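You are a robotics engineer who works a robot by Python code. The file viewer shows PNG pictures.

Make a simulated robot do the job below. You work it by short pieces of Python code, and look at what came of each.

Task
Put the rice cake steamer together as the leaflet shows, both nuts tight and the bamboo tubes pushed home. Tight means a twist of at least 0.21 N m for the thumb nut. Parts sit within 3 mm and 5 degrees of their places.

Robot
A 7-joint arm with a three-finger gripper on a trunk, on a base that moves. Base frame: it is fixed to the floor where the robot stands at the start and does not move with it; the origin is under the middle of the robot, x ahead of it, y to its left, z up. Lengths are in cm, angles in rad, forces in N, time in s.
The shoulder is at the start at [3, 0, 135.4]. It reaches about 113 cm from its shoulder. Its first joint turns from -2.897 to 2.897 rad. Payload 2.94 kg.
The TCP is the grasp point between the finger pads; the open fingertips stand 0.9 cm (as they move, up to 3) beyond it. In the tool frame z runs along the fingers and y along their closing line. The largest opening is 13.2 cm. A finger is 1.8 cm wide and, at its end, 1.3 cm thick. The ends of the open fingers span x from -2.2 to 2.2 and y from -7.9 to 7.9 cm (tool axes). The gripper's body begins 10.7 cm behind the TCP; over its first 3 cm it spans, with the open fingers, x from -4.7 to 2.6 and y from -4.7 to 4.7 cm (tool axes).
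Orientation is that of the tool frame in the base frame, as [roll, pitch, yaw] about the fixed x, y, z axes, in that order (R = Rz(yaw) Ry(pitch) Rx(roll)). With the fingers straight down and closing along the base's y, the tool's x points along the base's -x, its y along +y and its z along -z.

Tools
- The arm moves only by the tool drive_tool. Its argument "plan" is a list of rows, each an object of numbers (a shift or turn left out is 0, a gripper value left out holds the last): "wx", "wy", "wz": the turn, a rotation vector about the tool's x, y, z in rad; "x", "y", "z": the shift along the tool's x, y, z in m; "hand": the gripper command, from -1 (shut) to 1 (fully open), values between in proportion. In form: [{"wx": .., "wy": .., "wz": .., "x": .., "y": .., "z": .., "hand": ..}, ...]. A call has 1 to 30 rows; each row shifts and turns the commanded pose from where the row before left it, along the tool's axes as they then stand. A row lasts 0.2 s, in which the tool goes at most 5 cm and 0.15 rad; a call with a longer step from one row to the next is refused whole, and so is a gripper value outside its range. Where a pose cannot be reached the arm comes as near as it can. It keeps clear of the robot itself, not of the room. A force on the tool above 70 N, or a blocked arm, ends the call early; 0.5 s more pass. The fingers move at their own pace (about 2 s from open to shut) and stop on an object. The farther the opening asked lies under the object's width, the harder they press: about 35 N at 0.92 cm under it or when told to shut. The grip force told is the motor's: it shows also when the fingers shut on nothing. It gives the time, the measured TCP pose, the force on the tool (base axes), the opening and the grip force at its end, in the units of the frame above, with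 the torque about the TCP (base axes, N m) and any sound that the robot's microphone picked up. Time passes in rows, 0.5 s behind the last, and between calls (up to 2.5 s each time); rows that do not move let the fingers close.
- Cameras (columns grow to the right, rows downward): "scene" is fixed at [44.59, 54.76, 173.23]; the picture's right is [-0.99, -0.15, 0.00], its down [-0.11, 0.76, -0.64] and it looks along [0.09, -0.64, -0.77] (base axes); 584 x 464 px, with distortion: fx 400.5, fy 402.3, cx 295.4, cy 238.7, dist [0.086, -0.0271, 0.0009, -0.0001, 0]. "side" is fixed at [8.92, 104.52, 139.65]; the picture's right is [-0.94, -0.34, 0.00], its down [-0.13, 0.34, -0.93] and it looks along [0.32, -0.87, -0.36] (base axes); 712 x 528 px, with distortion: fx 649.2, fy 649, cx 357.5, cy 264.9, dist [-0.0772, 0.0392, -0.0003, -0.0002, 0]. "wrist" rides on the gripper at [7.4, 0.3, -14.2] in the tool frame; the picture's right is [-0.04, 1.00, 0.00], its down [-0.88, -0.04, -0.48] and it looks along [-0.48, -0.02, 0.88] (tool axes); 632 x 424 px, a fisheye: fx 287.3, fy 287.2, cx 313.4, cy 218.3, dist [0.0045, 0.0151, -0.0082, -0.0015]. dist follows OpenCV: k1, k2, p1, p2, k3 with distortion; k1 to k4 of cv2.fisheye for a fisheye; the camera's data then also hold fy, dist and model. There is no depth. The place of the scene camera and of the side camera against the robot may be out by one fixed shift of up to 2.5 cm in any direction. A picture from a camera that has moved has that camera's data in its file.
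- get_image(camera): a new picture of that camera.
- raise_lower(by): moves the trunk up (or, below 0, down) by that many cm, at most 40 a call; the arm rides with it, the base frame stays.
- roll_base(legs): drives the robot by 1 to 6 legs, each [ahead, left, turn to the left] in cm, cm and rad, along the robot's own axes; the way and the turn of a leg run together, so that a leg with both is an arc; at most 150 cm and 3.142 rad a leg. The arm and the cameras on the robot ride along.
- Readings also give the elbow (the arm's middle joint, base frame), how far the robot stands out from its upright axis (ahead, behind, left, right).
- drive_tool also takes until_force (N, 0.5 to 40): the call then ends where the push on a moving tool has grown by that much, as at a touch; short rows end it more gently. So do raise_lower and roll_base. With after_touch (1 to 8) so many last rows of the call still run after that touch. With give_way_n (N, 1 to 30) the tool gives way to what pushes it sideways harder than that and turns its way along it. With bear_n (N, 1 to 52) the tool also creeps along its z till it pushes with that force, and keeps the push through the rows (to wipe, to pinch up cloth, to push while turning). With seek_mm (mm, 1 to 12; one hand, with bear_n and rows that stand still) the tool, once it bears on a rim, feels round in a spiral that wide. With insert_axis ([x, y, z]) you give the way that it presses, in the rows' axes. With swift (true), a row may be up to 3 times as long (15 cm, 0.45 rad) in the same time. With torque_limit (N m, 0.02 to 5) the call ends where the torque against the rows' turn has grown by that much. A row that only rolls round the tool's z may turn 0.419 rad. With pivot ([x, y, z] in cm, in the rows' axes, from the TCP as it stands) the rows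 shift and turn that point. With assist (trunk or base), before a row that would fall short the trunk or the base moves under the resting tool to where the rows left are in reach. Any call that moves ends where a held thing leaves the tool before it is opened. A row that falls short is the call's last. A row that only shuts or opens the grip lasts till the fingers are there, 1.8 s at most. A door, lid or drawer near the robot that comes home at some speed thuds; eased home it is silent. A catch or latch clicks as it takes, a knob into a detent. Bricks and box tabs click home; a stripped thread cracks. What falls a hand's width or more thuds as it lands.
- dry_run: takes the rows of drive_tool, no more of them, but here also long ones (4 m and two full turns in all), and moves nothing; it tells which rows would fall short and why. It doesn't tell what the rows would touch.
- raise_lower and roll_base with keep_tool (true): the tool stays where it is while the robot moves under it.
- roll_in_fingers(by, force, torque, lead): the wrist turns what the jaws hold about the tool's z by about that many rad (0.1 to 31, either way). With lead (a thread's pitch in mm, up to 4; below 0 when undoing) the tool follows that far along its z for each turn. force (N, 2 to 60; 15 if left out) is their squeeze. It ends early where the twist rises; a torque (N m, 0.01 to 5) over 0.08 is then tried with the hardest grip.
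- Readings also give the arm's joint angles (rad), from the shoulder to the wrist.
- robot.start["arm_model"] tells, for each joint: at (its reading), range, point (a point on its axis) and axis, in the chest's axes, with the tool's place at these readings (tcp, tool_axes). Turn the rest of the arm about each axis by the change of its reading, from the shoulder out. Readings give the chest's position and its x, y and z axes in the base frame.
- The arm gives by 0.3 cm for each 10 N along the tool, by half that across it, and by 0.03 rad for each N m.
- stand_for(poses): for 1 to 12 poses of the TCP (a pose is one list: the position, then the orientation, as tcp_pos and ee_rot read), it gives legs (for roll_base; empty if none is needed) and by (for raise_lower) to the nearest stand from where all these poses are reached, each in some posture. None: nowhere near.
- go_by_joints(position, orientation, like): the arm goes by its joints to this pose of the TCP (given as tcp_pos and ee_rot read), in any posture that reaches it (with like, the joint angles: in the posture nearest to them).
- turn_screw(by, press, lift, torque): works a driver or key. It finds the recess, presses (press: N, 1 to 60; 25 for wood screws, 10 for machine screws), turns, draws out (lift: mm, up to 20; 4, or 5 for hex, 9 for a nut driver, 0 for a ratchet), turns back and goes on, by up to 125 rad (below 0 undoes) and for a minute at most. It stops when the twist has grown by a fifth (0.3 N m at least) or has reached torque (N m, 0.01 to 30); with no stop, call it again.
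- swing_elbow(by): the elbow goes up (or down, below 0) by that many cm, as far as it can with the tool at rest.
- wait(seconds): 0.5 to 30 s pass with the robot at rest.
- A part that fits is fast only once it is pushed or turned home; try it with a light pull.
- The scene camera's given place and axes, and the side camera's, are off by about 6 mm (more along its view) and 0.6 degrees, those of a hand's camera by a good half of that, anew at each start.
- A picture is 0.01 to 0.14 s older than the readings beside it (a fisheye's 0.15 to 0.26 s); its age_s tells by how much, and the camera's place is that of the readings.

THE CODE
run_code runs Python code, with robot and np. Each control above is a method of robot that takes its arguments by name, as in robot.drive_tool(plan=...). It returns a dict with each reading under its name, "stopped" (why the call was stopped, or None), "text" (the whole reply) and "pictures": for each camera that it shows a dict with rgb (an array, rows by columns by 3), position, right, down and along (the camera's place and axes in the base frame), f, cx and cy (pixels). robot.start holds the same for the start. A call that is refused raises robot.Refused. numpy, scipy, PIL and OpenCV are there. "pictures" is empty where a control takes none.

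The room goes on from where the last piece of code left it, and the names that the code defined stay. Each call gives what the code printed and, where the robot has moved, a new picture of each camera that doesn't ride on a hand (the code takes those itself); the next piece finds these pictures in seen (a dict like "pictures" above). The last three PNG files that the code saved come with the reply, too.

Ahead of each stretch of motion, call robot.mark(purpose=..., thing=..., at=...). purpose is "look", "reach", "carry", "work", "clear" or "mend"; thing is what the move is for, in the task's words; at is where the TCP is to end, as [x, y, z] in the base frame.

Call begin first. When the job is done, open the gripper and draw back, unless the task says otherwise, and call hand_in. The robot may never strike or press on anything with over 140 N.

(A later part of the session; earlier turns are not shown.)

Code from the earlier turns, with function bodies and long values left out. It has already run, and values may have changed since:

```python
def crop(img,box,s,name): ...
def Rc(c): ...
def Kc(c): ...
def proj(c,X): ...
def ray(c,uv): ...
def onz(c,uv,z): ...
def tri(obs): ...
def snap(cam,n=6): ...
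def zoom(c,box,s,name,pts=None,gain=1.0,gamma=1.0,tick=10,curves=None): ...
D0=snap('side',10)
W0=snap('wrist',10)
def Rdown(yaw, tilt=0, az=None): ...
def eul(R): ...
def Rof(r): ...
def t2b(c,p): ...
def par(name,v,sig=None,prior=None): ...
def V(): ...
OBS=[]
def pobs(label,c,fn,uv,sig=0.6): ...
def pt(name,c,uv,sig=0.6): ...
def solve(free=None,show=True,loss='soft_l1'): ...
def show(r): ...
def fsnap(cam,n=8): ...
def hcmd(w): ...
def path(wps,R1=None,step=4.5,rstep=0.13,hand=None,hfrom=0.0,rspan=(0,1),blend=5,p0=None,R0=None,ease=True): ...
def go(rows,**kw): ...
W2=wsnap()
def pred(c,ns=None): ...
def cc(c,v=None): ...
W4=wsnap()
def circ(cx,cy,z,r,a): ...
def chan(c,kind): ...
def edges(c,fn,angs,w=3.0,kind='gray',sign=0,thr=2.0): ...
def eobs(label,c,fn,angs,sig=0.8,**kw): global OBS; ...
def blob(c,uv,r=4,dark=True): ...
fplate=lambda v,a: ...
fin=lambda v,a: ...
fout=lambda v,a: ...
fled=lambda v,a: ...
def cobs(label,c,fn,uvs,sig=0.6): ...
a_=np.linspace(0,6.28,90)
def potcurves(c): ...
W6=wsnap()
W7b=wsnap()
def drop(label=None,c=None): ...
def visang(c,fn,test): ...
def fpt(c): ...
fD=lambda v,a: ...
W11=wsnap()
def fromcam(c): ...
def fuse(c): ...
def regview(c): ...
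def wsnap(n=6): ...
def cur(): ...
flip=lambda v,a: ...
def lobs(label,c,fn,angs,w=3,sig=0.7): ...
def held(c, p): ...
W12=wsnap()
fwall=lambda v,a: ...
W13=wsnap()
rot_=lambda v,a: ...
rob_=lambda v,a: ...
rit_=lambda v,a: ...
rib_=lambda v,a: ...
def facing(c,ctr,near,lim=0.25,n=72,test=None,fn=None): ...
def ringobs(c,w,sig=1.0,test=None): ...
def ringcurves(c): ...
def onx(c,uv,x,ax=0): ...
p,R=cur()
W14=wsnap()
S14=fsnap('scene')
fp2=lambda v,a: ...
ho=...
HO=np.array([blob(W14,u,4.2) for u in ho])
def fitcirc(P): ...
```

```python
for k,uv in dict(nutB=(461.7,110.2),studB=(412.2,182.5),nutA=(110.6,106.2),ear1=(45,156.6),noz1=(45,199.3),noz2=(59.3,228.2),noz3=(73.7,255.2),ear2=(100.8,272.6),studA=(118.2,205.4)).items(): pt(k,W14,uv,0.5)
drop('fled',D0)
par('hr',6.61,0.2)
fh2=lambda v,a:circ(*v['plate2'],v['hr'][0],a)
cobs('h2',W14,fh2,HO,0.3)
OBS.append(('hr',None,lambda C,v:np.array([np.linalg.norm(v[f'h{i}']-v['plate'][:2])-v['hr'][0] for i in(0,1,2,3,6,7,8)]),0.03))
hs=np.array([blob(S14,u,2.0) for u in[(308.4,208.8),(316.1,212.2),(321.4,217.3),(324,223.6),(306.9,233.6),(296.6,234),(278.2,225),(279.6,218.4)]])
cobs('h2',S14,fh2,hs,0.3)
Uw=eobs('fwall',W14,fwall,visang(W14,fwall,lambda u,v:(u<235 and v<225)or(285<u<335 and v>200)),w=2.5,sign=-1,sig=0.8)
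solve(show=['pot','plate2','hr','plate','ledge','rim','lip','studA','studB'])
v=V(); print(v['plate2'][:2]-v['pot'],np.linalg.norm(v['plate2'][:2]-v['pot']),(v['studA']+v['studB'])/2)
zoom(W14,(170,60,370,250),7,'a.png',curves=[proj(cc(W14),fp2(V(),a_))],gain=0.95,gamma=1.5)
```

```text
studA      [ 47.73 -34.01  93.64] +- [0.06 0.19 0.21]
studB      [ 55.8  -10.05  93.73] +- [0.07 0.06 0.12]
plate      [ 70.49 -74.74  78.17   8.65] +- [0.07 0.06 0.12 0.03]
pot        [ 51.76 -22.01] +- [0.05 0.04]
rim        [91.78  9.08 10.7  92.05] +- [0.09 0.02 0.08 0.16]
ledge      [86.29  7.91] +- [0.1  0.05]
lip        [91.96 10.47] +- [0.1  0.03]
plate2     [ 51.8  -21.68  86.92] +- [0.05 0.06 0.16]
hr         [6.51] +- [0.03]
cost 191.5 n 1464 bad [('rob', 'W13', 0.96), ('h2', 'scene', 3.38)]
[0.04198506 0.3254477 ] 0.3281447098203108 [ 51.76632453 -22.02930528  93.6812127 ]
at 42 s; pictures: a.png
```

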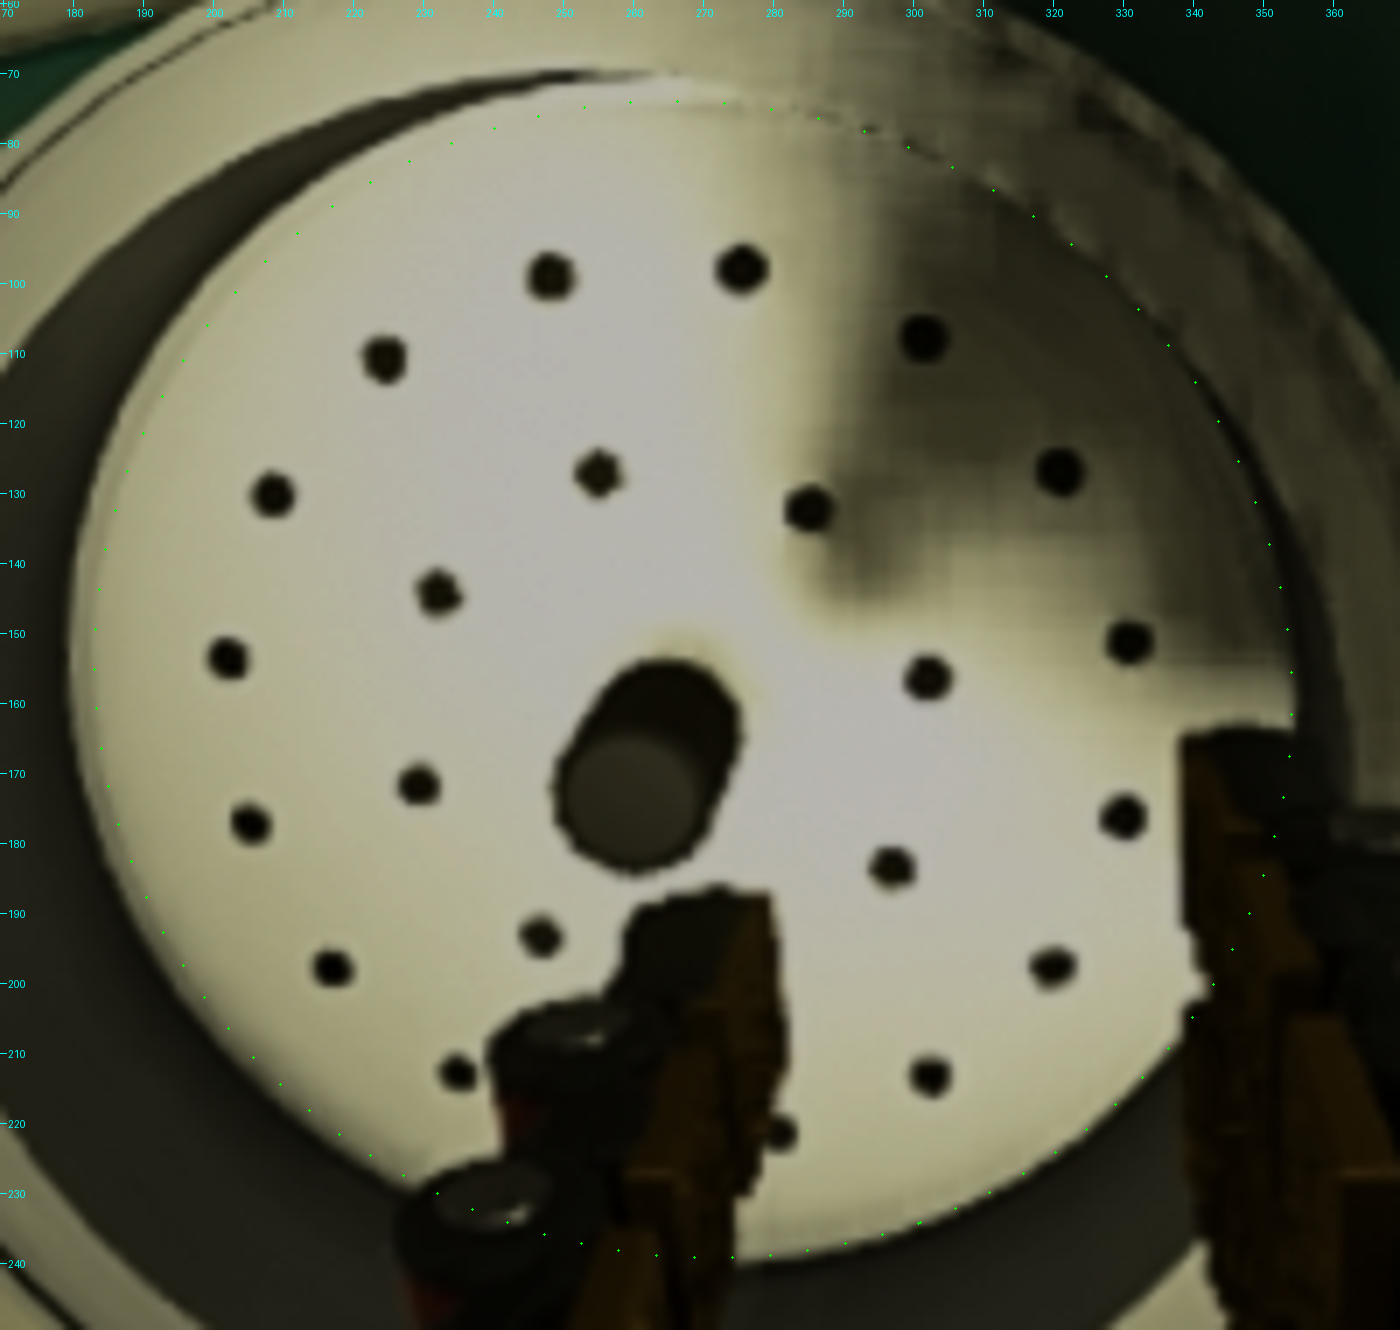

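```python
print(hs)
drop('h2',S14)
OBS.append(('p2z',None,lambda C,v:v['plate2'][2]-v['ledge'][0]-0.2,0.05))
solve(show=['pot','plate2','hr','plate','ledge','rim','lip','studA','studB'])
v=V(); print(v['plate2'][:2]-v['pot'],np.linalg.norm(v['plate2'][:2]-v['pot']))
cobs('h2',W14,fh2,HO,0.3)
# same figure from the two held pictures (holes -> world at the plate's height)
for c in (W12,W13):
    hh=np.array([blob(c,u,6.5) for u in[(335,96),(375,115),(401,146),(410,182),(404,217),(289,95),(249,112),(222,143),(211,179),(216,213),(233,242),(292,274),(326,274)]])
    print(fitcirc(onz(cc(c),hh,v['plate2'][2]+0.15)))
zoom(W14,(170,60,370,250),7,'a.png',curves=[proj(cc(W14),fp2(V(),a_)),proj(cc(W14),fwall(V(),a_))],gain=0.95,gamma=1.0)
zoom(S14,(262,190,342,245),14,'b.png',curves=[proj(cc(S14),fh2(V(),a_)),proj(cc(S14),fin(V(),a_))],gain=1.2)
```

```text
[[308.5        208.78630862]
 [316.29204177 212.3046453 ]
 [321.50997151 217.49002849]
 [324.16210915 223.77270105]
 [306.84873042 233.86763911]
 [296.66739236 234.28180939]
 [278.30153322 225.32140829]
 [279.54280156 218.52529183]]
studA      [ 47.72 -34.    93.65] +- [0.06 0.19 0.21]
studB      [ 55.79 -10.05  93.76] +- [0.07 0.06 0.12]
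plate      [ 70.58 -74.79  78.03   8.69] +- [0.06 0.05 0.12 0.03]
pot        [ 51.75 -22.  ] +- [0.05 0.04]
rim        [91.8   9.07 10.7  92.08] +- [0.09 0.02 0.08 0.16]
ledge      [86.31  7.91] +- [0.1  0.05]
lip        [91.98 10.46] +- [0.1  0.03]
plate2     [ 51.87 -21.79  86.53] +- [0.05 0.04 0.11]
hr         [6.6] +- [0.02]
cost 103.0 n 1457 bad [('rob', 'W13', 0.97)]
[0.12395358 0.20763517] 0.24181987691959833
(array([ 51.83718746, -21.88573915]), np.float64(6.525938214858566), np.float64(0.006102787062982383))
(array([ 51.78560748, -21.86496462]), np.float64(6.527144747511577), np.float64(0.006596556250359635))
at 42 s; pictures: a.png, b.png
```

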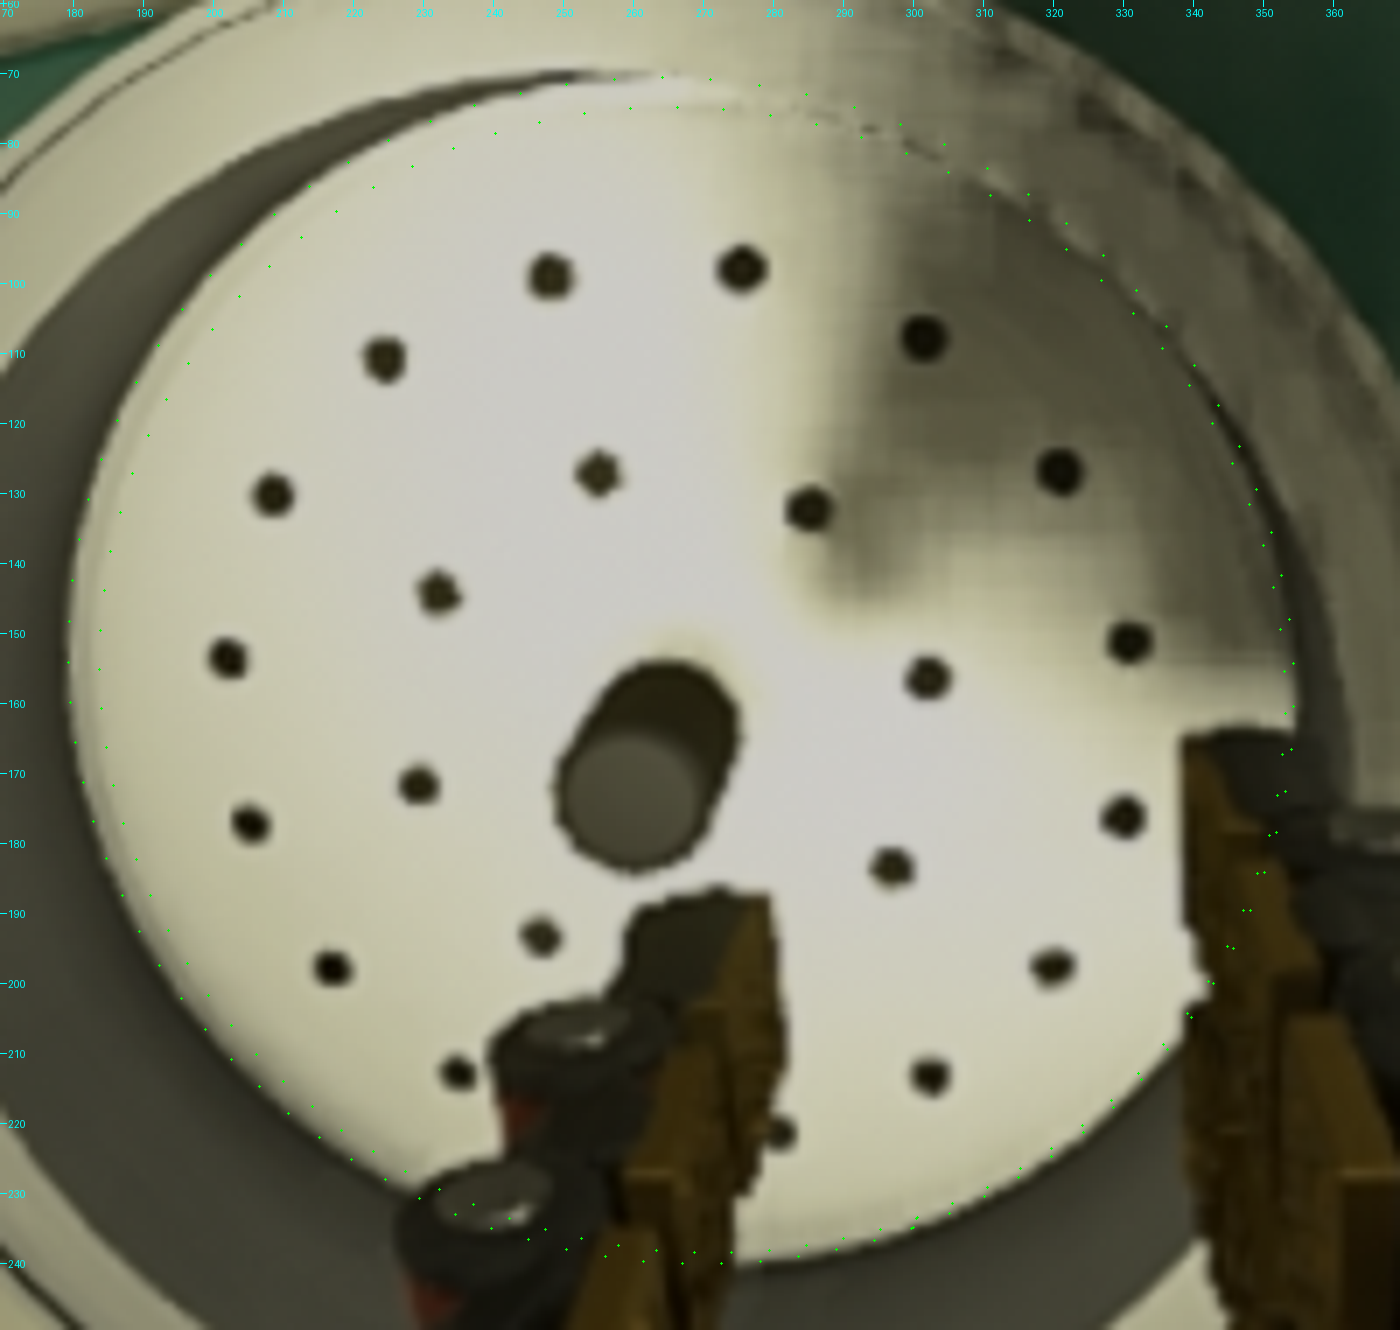

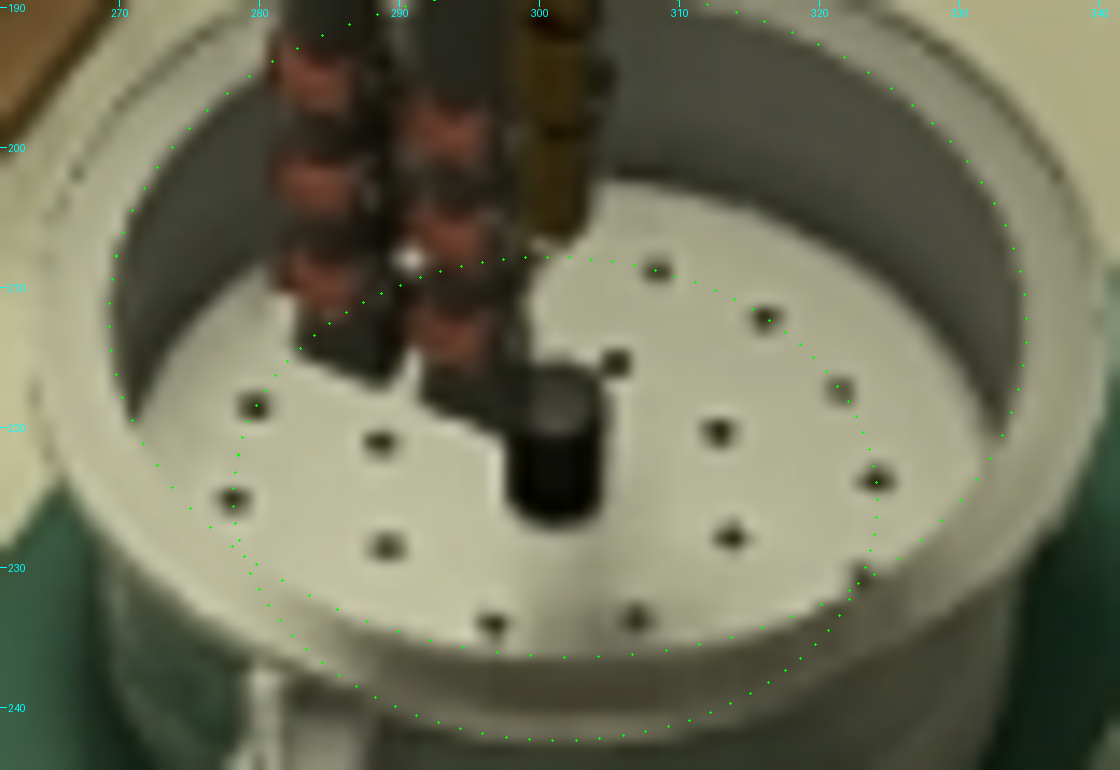

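```python
az=np.radians(247); yawr=az-np.pi-np.pi/2
def ringgrip():
    v=V(); rg=(np.sqrt(v['ringd'][1]**2-2.15**2)+v['ringd'][2])/2; return v['ring']+rg*np.array([np.cos(az),np.sin(az)])
g=ringgrip(); print(g,yawr)
robot.mark(purpose='reach',thing='sealing ring',at=[float(g[0]),float(g[1]),81.9])
r=go(path([[58.5,-1,99.5],[g[0],g[1],91],[g[0],g[1],86.5]],Rdown(yawr),step=4.2,blend=5,hand=hcmd(3.0)))
W15=wsnap(); S15=fsnap('scene'); D15=fsnap('side')
zoom(W15,(200,20,600,330),3,'a.png',curves=ringcurves(W15),gain=1.2,tick=20)
```

```text
[62.19621622  9.30869193] -0.4014257279586957
{'stopped': None, 'clock': 44.6, 'tcp_pos': [62.38, 9.1, 86.76], 'ee_rot': [3.14, -0.001, 2.733], 'contact_force': [0.0, 0.5, 0.1], 'wrist_torque': [-0.01, 0.03, 0.01], 'grip_width': 3.0, 'gripper_force': 0.2}
    joint angles: [-0.579, 0.874, 0.374, 0.899, 0.003, 0.986, 0.986]
    joints allow a turn about the tool's z of: [1.92, -3.84]
at 45 s; pictures: scene, side, a.png
```

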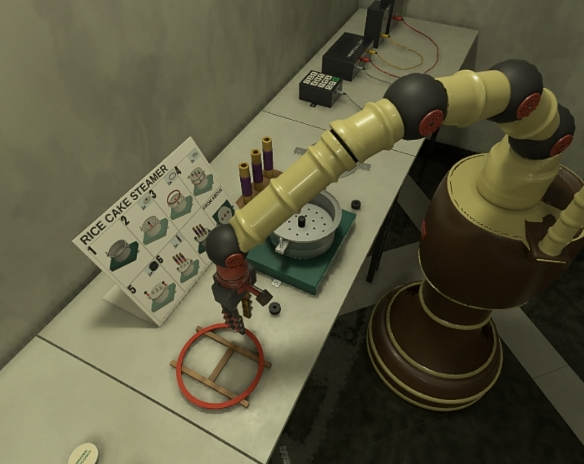

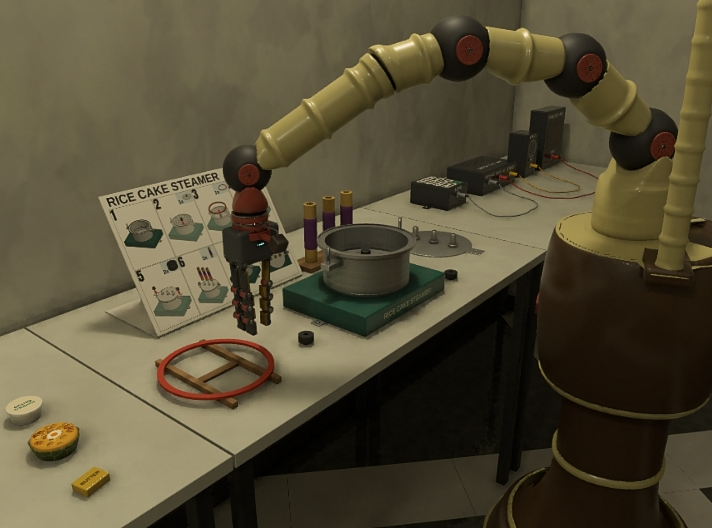

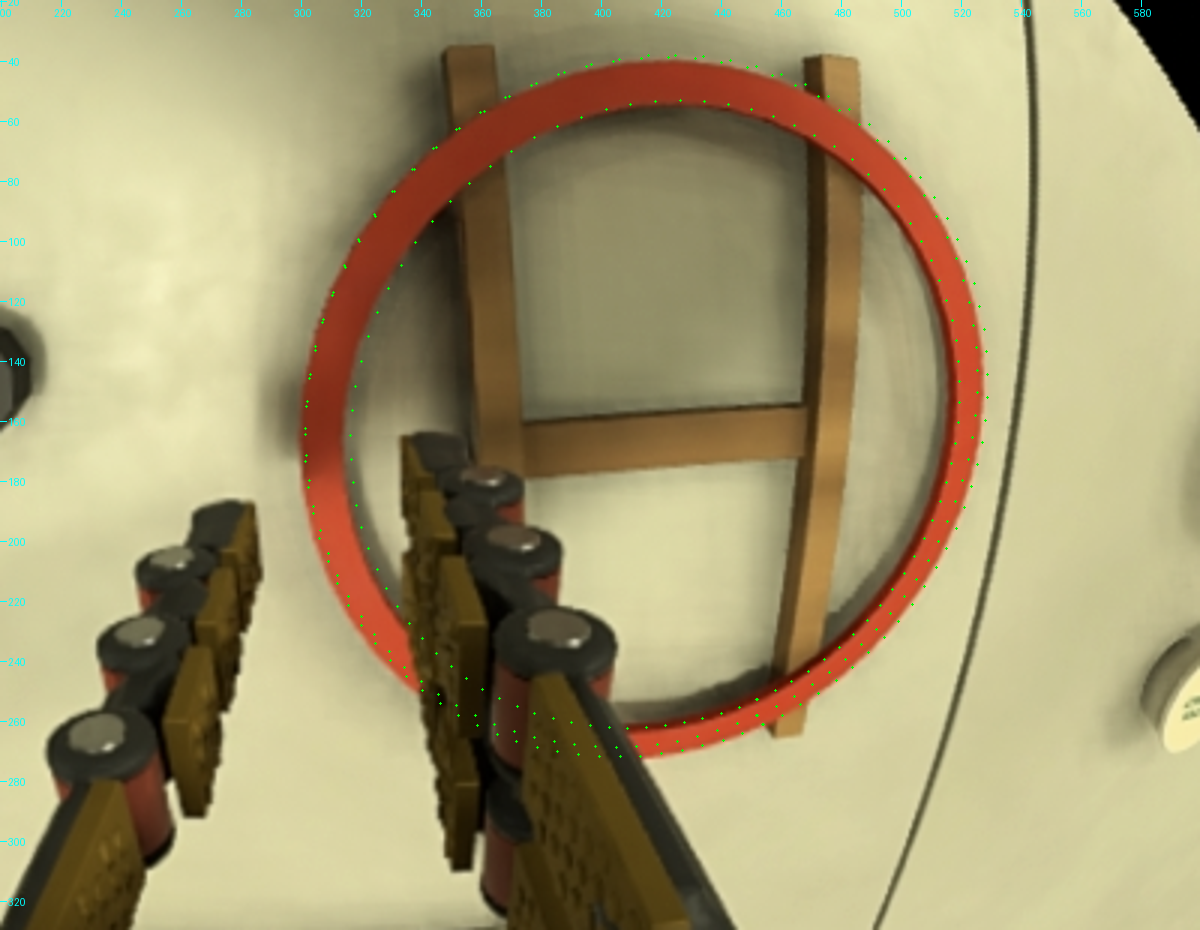

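```python
regview(W15)
tst=lambda u,v:not(325<u<420 and v>150)
def ringobs(c,w,sig=1.0,test=None,fns=None):
    a,b,cc_,d=fns or (rot_,rit_,rob_,rib_)
    U=[eobs('rot',c,a,facing(c,0,False,-0.05,fn=a,test=test),w=w,kind='red',sign=-1,thr=6,sig=sig),
       eobs('rit',c,b,facing(c,0,True,0.05,fn=b,test=test),w=w,kind='red',sign=1,thr=6,sig=sig)]
    return np.concatenate(U)
zoom(W15,(160,115,230,185),10,'b.png',pts=pred(W15),gain=1.6)
for it in range(2):
    U=ringobs(W15,3.5,test=tst)
    ringobs(W14,2.5)
    solve(show=['ring','ringd','nutB',W15['id']+'_p'] if it else False)
zoom(W15,(280,25,545,290),5,'a.png',curves=[proj(cc(W15),f(V(),a_)) for f in(rot_,rit_,rib_)],gain=1.2,tick=20)
D15['tcp'],D15['R']=W15['tcp'],W15['R']
zoom(D15,(215,270,325,370),11,'c.png',pts=np.r_[proj(cc(D15),t2b(D15,[[x,y,2.98] for x,y in[(-2.2,2.3),(-.4,2.3),(.4,2.3),(2.2,2.3),(-.9,-1.5),(.9,-1.5)]])),pred(D15,['nutB'])],curves=ringcurves(D15),gain=1.8)
```

```text
cost 105.8 n 1520 bad [('rob', 'W13', 0.97)]
nutB       [55.78  1.74 79.79] +- [0.07 0.08 0.13]
ring       [65.94 18.01] +- [0.07 0.07]
ringd      [79.61  9.15 10.25  0.54] +- [0.12 0.03 0.03 0.09]
W18_p      [ 0.04 -0.04 -0.03] +- [0.05 0.05 0.05]
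cost 105.9 n 1520 bad [('rob', 'W13', 0.97)]
at 45 s; pictures: b.png, a.png, c.png
```

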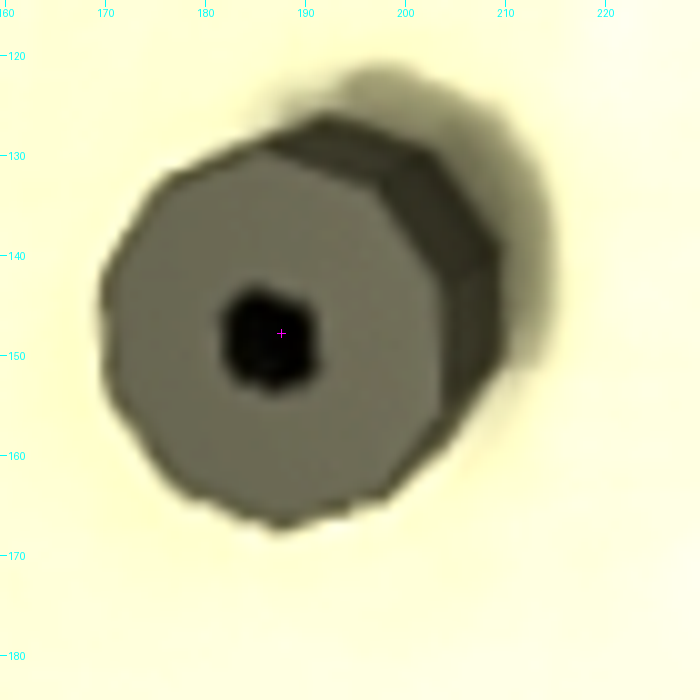

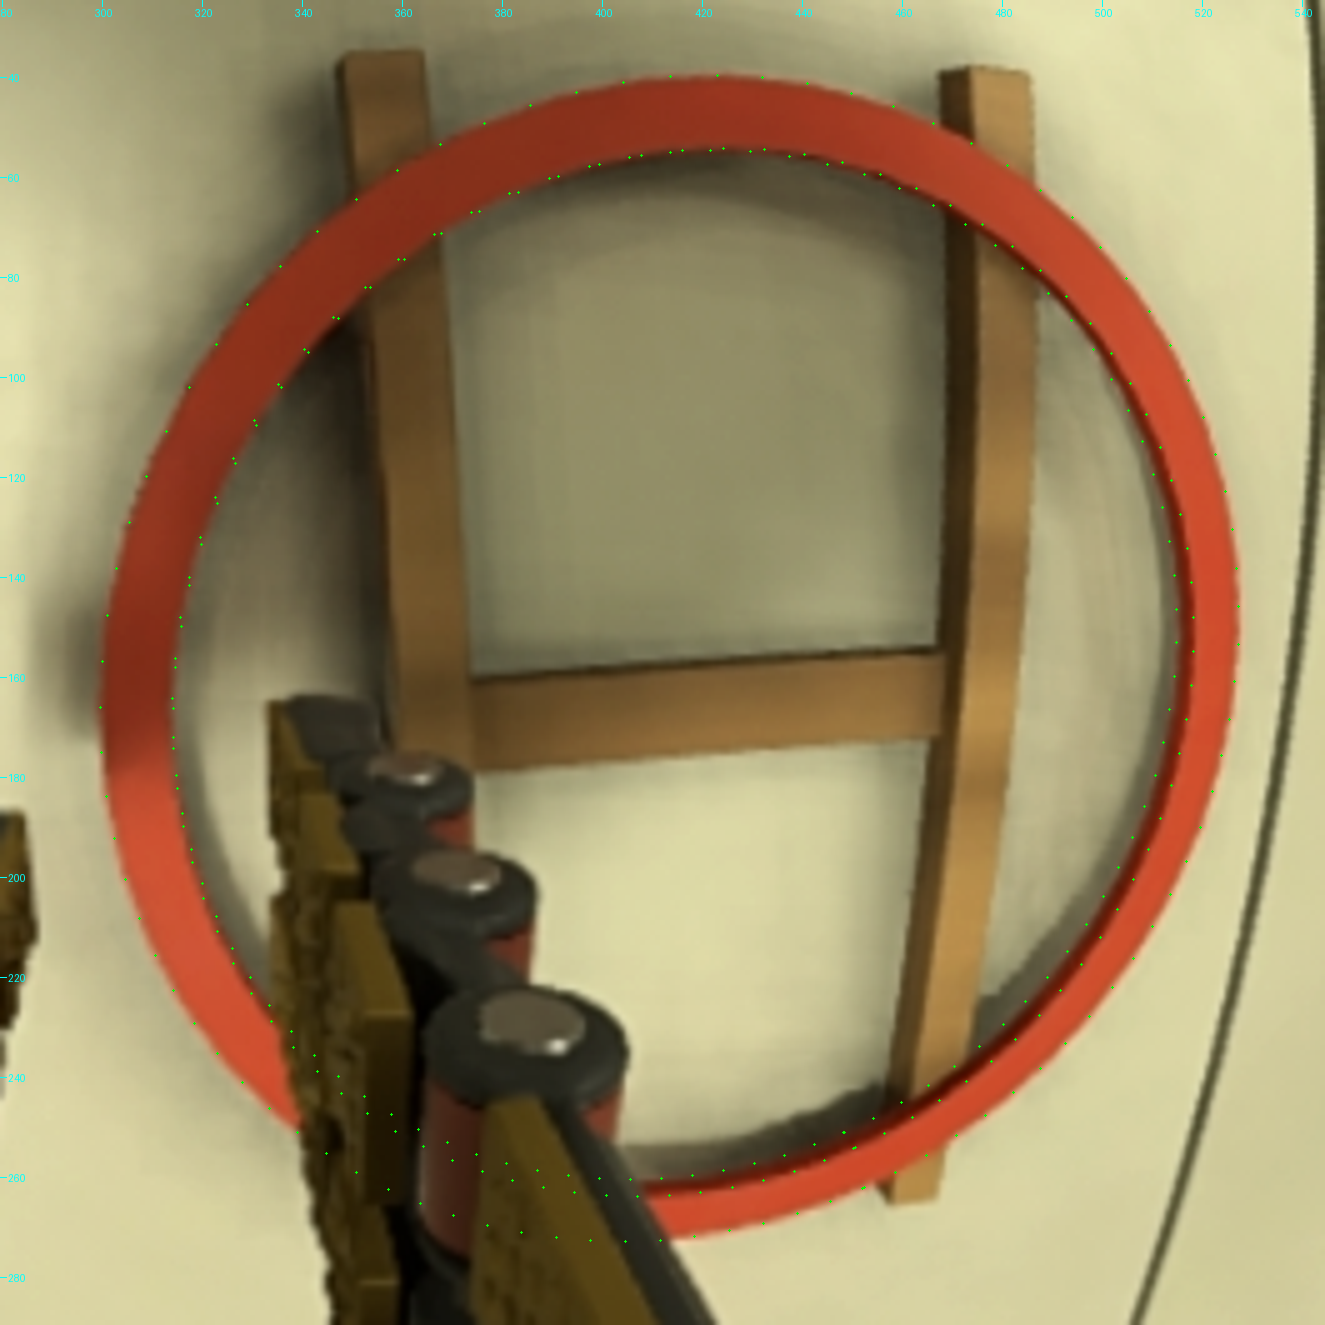

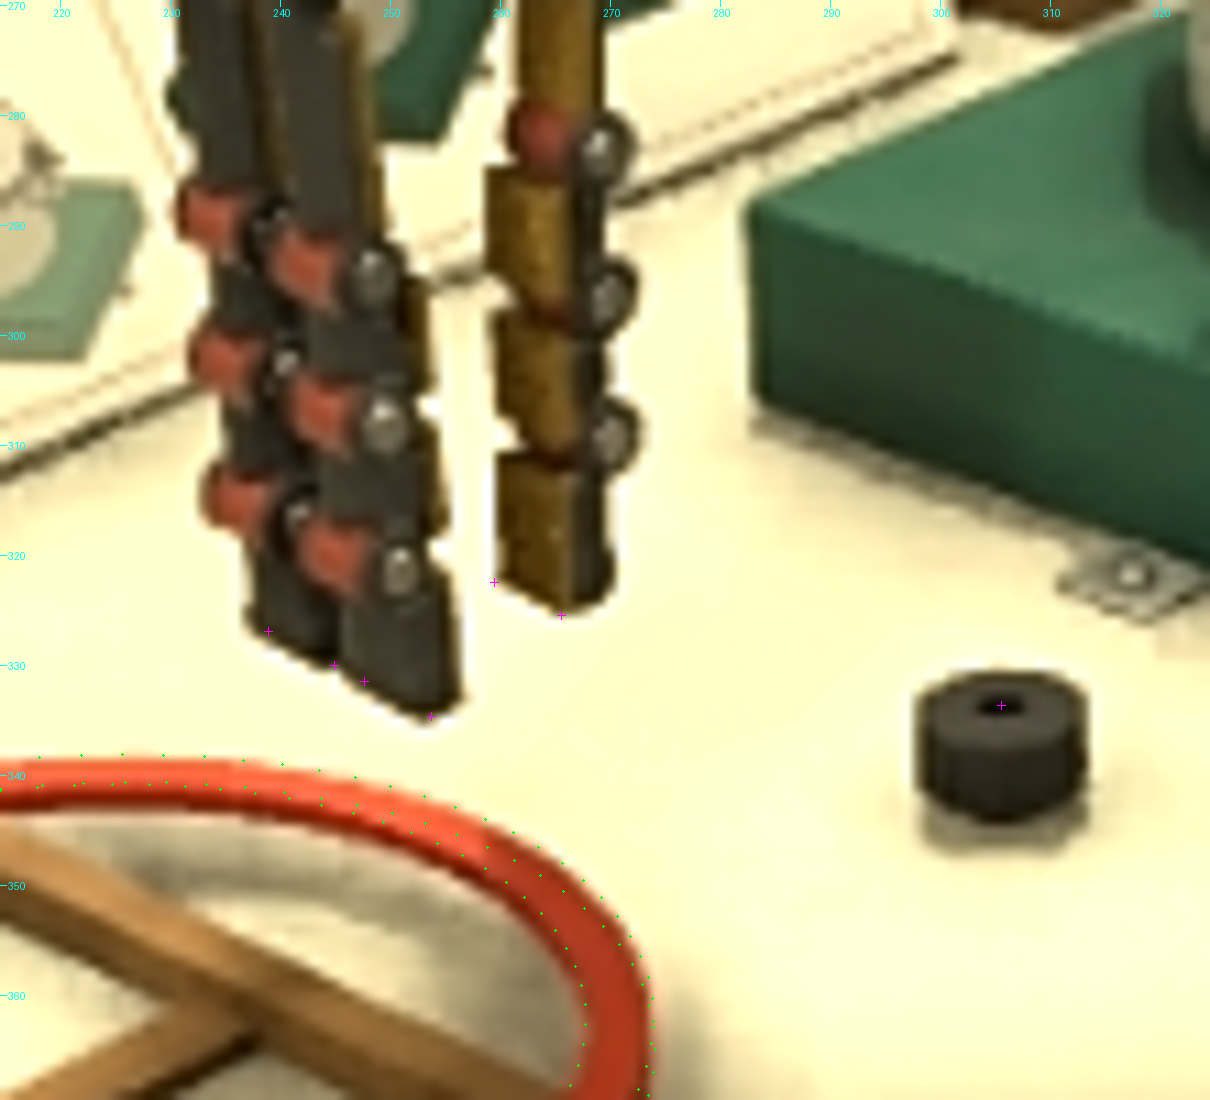

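```python
pt('nutB',W15,(186.4,148.5),0.5)
def trueT(c): return held(c,[0,0,0])[0]
g=ringgrip(); p,R=cur(); off=trueT(W15)-p; print(g,off)
r=go(path([np.r_[g,84]-off,np.r_[g,81.95]-off],Rdown(yawr),step=1.5,blend=1))
W16=wsnap(); D16=fsnap('side'); regview(W16)
ringobs(W16,3.5,test=lambda u,v:not(u<420 and v>150))
solve(show=['ring','ringd',W16['id']+'_p'])
print(trueT(W16),ringgrip())
zoom(W16,(240,10,580,330),4,'a.png',curves=[proj(cc(W16),f(V(),a_)) for f in(rot_,rit_)],gain=1.3,tick=20)
zoom(D16,(215,290,305,380),12,'c.png',gain=1.8)
```

```text
[62.19850822  9.19792461] [-0.02744462  0.06874366  0.00714842]
{'stopped': None, 'clock': 46.2, 'tcp_pos': [62.16, 9.38, 81.83], 'ee_rot': [3.141, -0.001, 2.741], 'contact_force': [0.5, 0.2, 0.6], 'wrist_torque': [-0.01, 0.01, -0.01], 'grip_width': 3.0, 'gripper_force': 0.1}
    joint angles: [-0.583, 0.941, 0.386, 0.873, 0.003, 0.937, 0.979]
    joints allow a turn about the tool's z of: [1.92, -3.84]
ring       [65.94 17.99] +- [0.06 0.05]
ringd      [79.6   9.15 10.25  0.54] +- [0.11 0.03 0.03 0.08]
W19_p      [ 0.02  0.   -0.03] +- [0.05 0.04 0.04]
cost 107.1 n 1579 bad [('rob', 'W13', 0.96)]
[62.17693762  9.38671767 81.84741745] [62.20026496  9.18321699]
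at 46 s; pictures: scene, side, a.png, c.png
```

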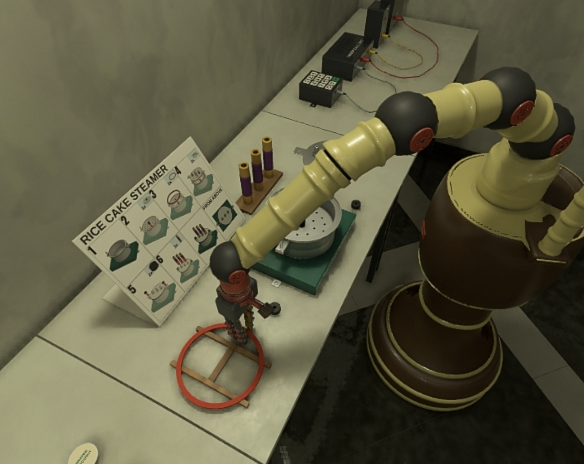

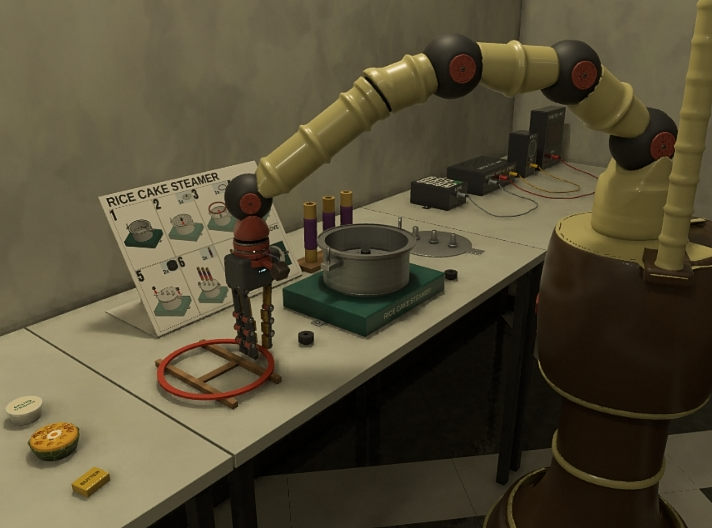

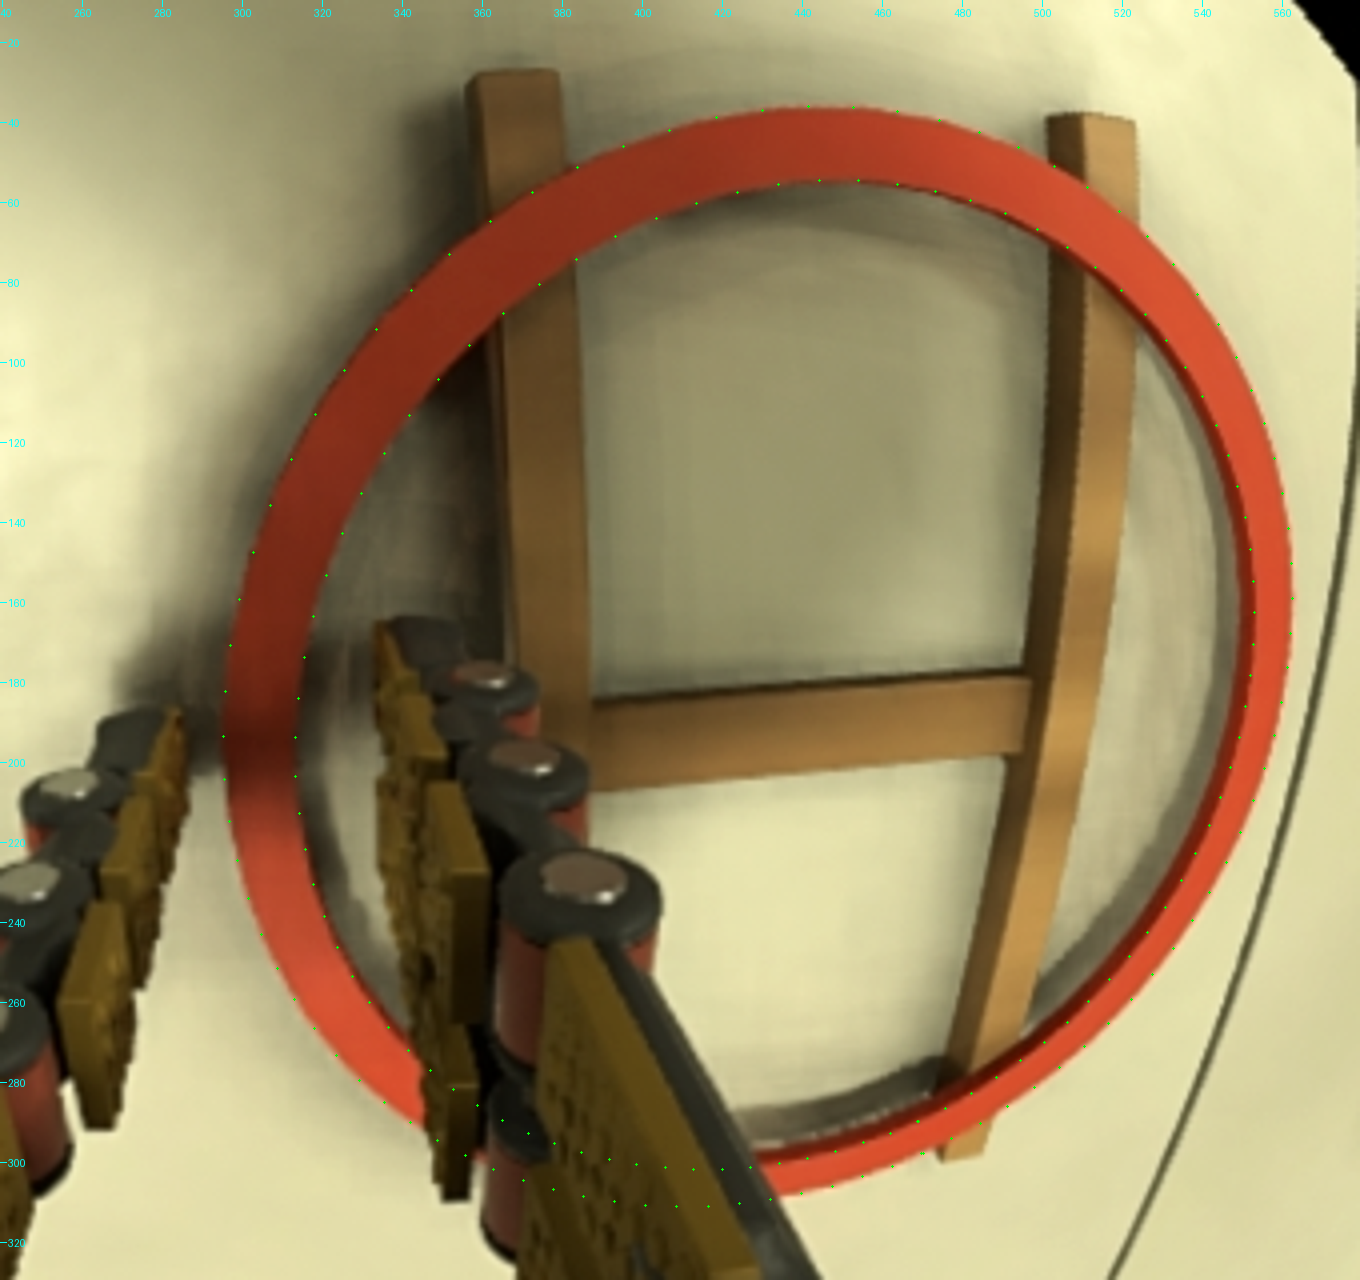

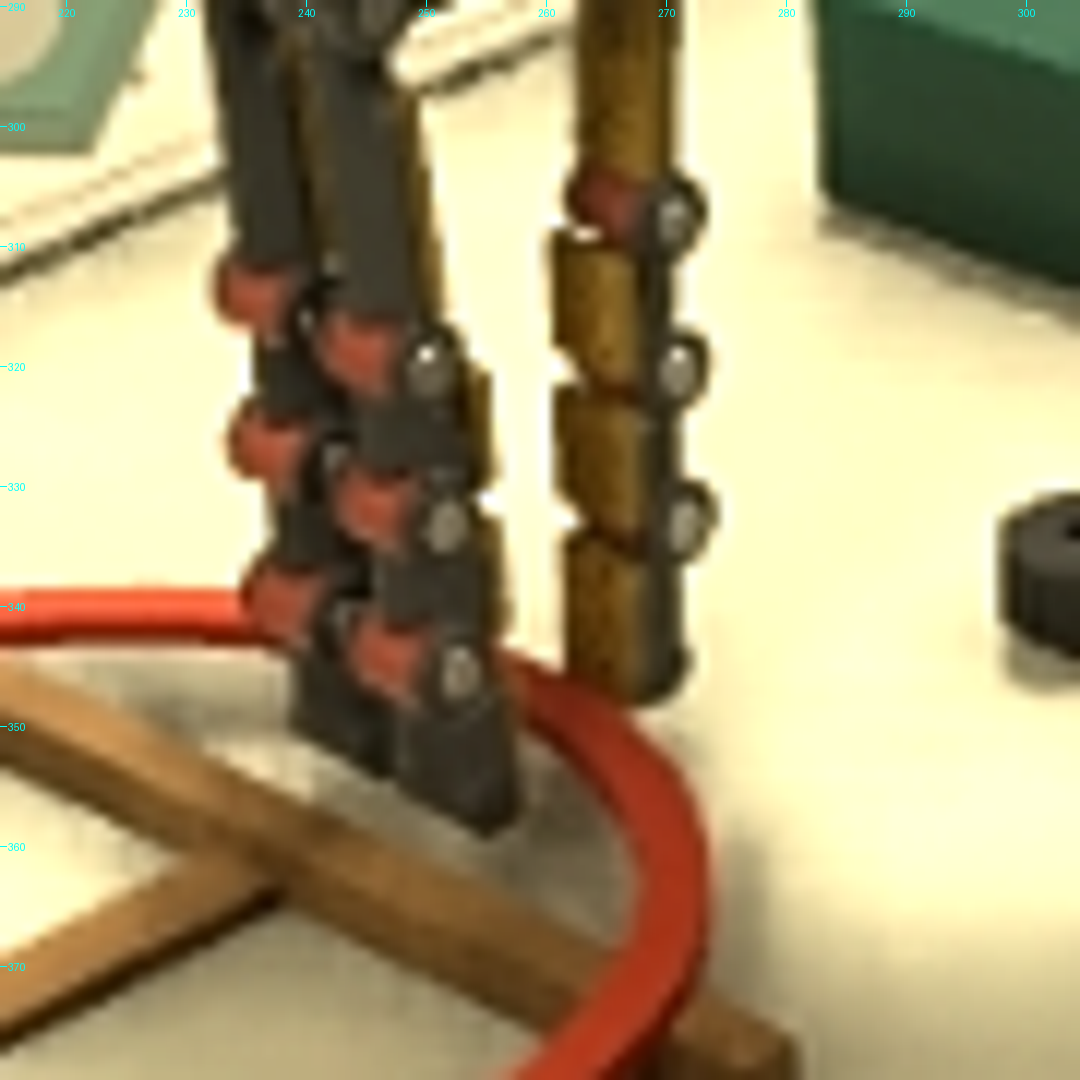

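```python
r=go([dict(z=-0.0005,y=-0.001),dict(hand=-1.0),dict()])
W17=wsnap()
robot.mark(purpose='carry',thing='sealing ring',at=[44.5,-28.2,95])
p,R=cur()
r=go(path([p+[0,0,5]],step=1.6))
W18=wsnap(); D18=fsnap('side'); S18=fsnap('scene')
zoom(W17,(240,10,580,330),3,'a.png',gain=1.3,tick=20)
zoom(W18,(240,10,580,330),3,'b.png',gain=1.3,tick=20)
zoom(D18,(140,280,310,410),7,'c.png',gain=1.6)
```

```text
{'stopped': None, 'clock': 47.7, 'tcp_pos': [62.13, 9.34, 81.87], 'ee_rot': [-3.141, -0.001, 2.741], 'contact_force': [-0.1, 0.7, -1.1], 'wrist_torque': [-0.03, 0.02, -0.01], 'grip_width': 1.27, 'gripper_force': 34.7}
    mean force: [0.14, 0.1, -0.27]
    joint angles: [-0.583, 0.941, 0.386, 0.873, 0.002, 0.939, 0.981]
    joints allow a turn about the tool's z of: [1.92, -3.84]
{'stopped': None, 'clock': 49.4, 'tcp_pos': [62.12, 9.26, 86.97], 'ee_rot': [-3.14, -0.003, 2.743], 'contact_force': [-0.2, -0.1, -0.5], 'wrist_torque': [0.01, -0.01, 0.0], 'grip_width': 1.27, 'gripper_force': 35.3}
    joint angles: [-0.581, 0.869, 0.372, 0.904, 0.002, 0.991, 0.979]
    joints allow a turn about the tool's z of: [1.92, -3.84]
at 49 s; pictures: scene, side, a.png, b.png, c.png
```

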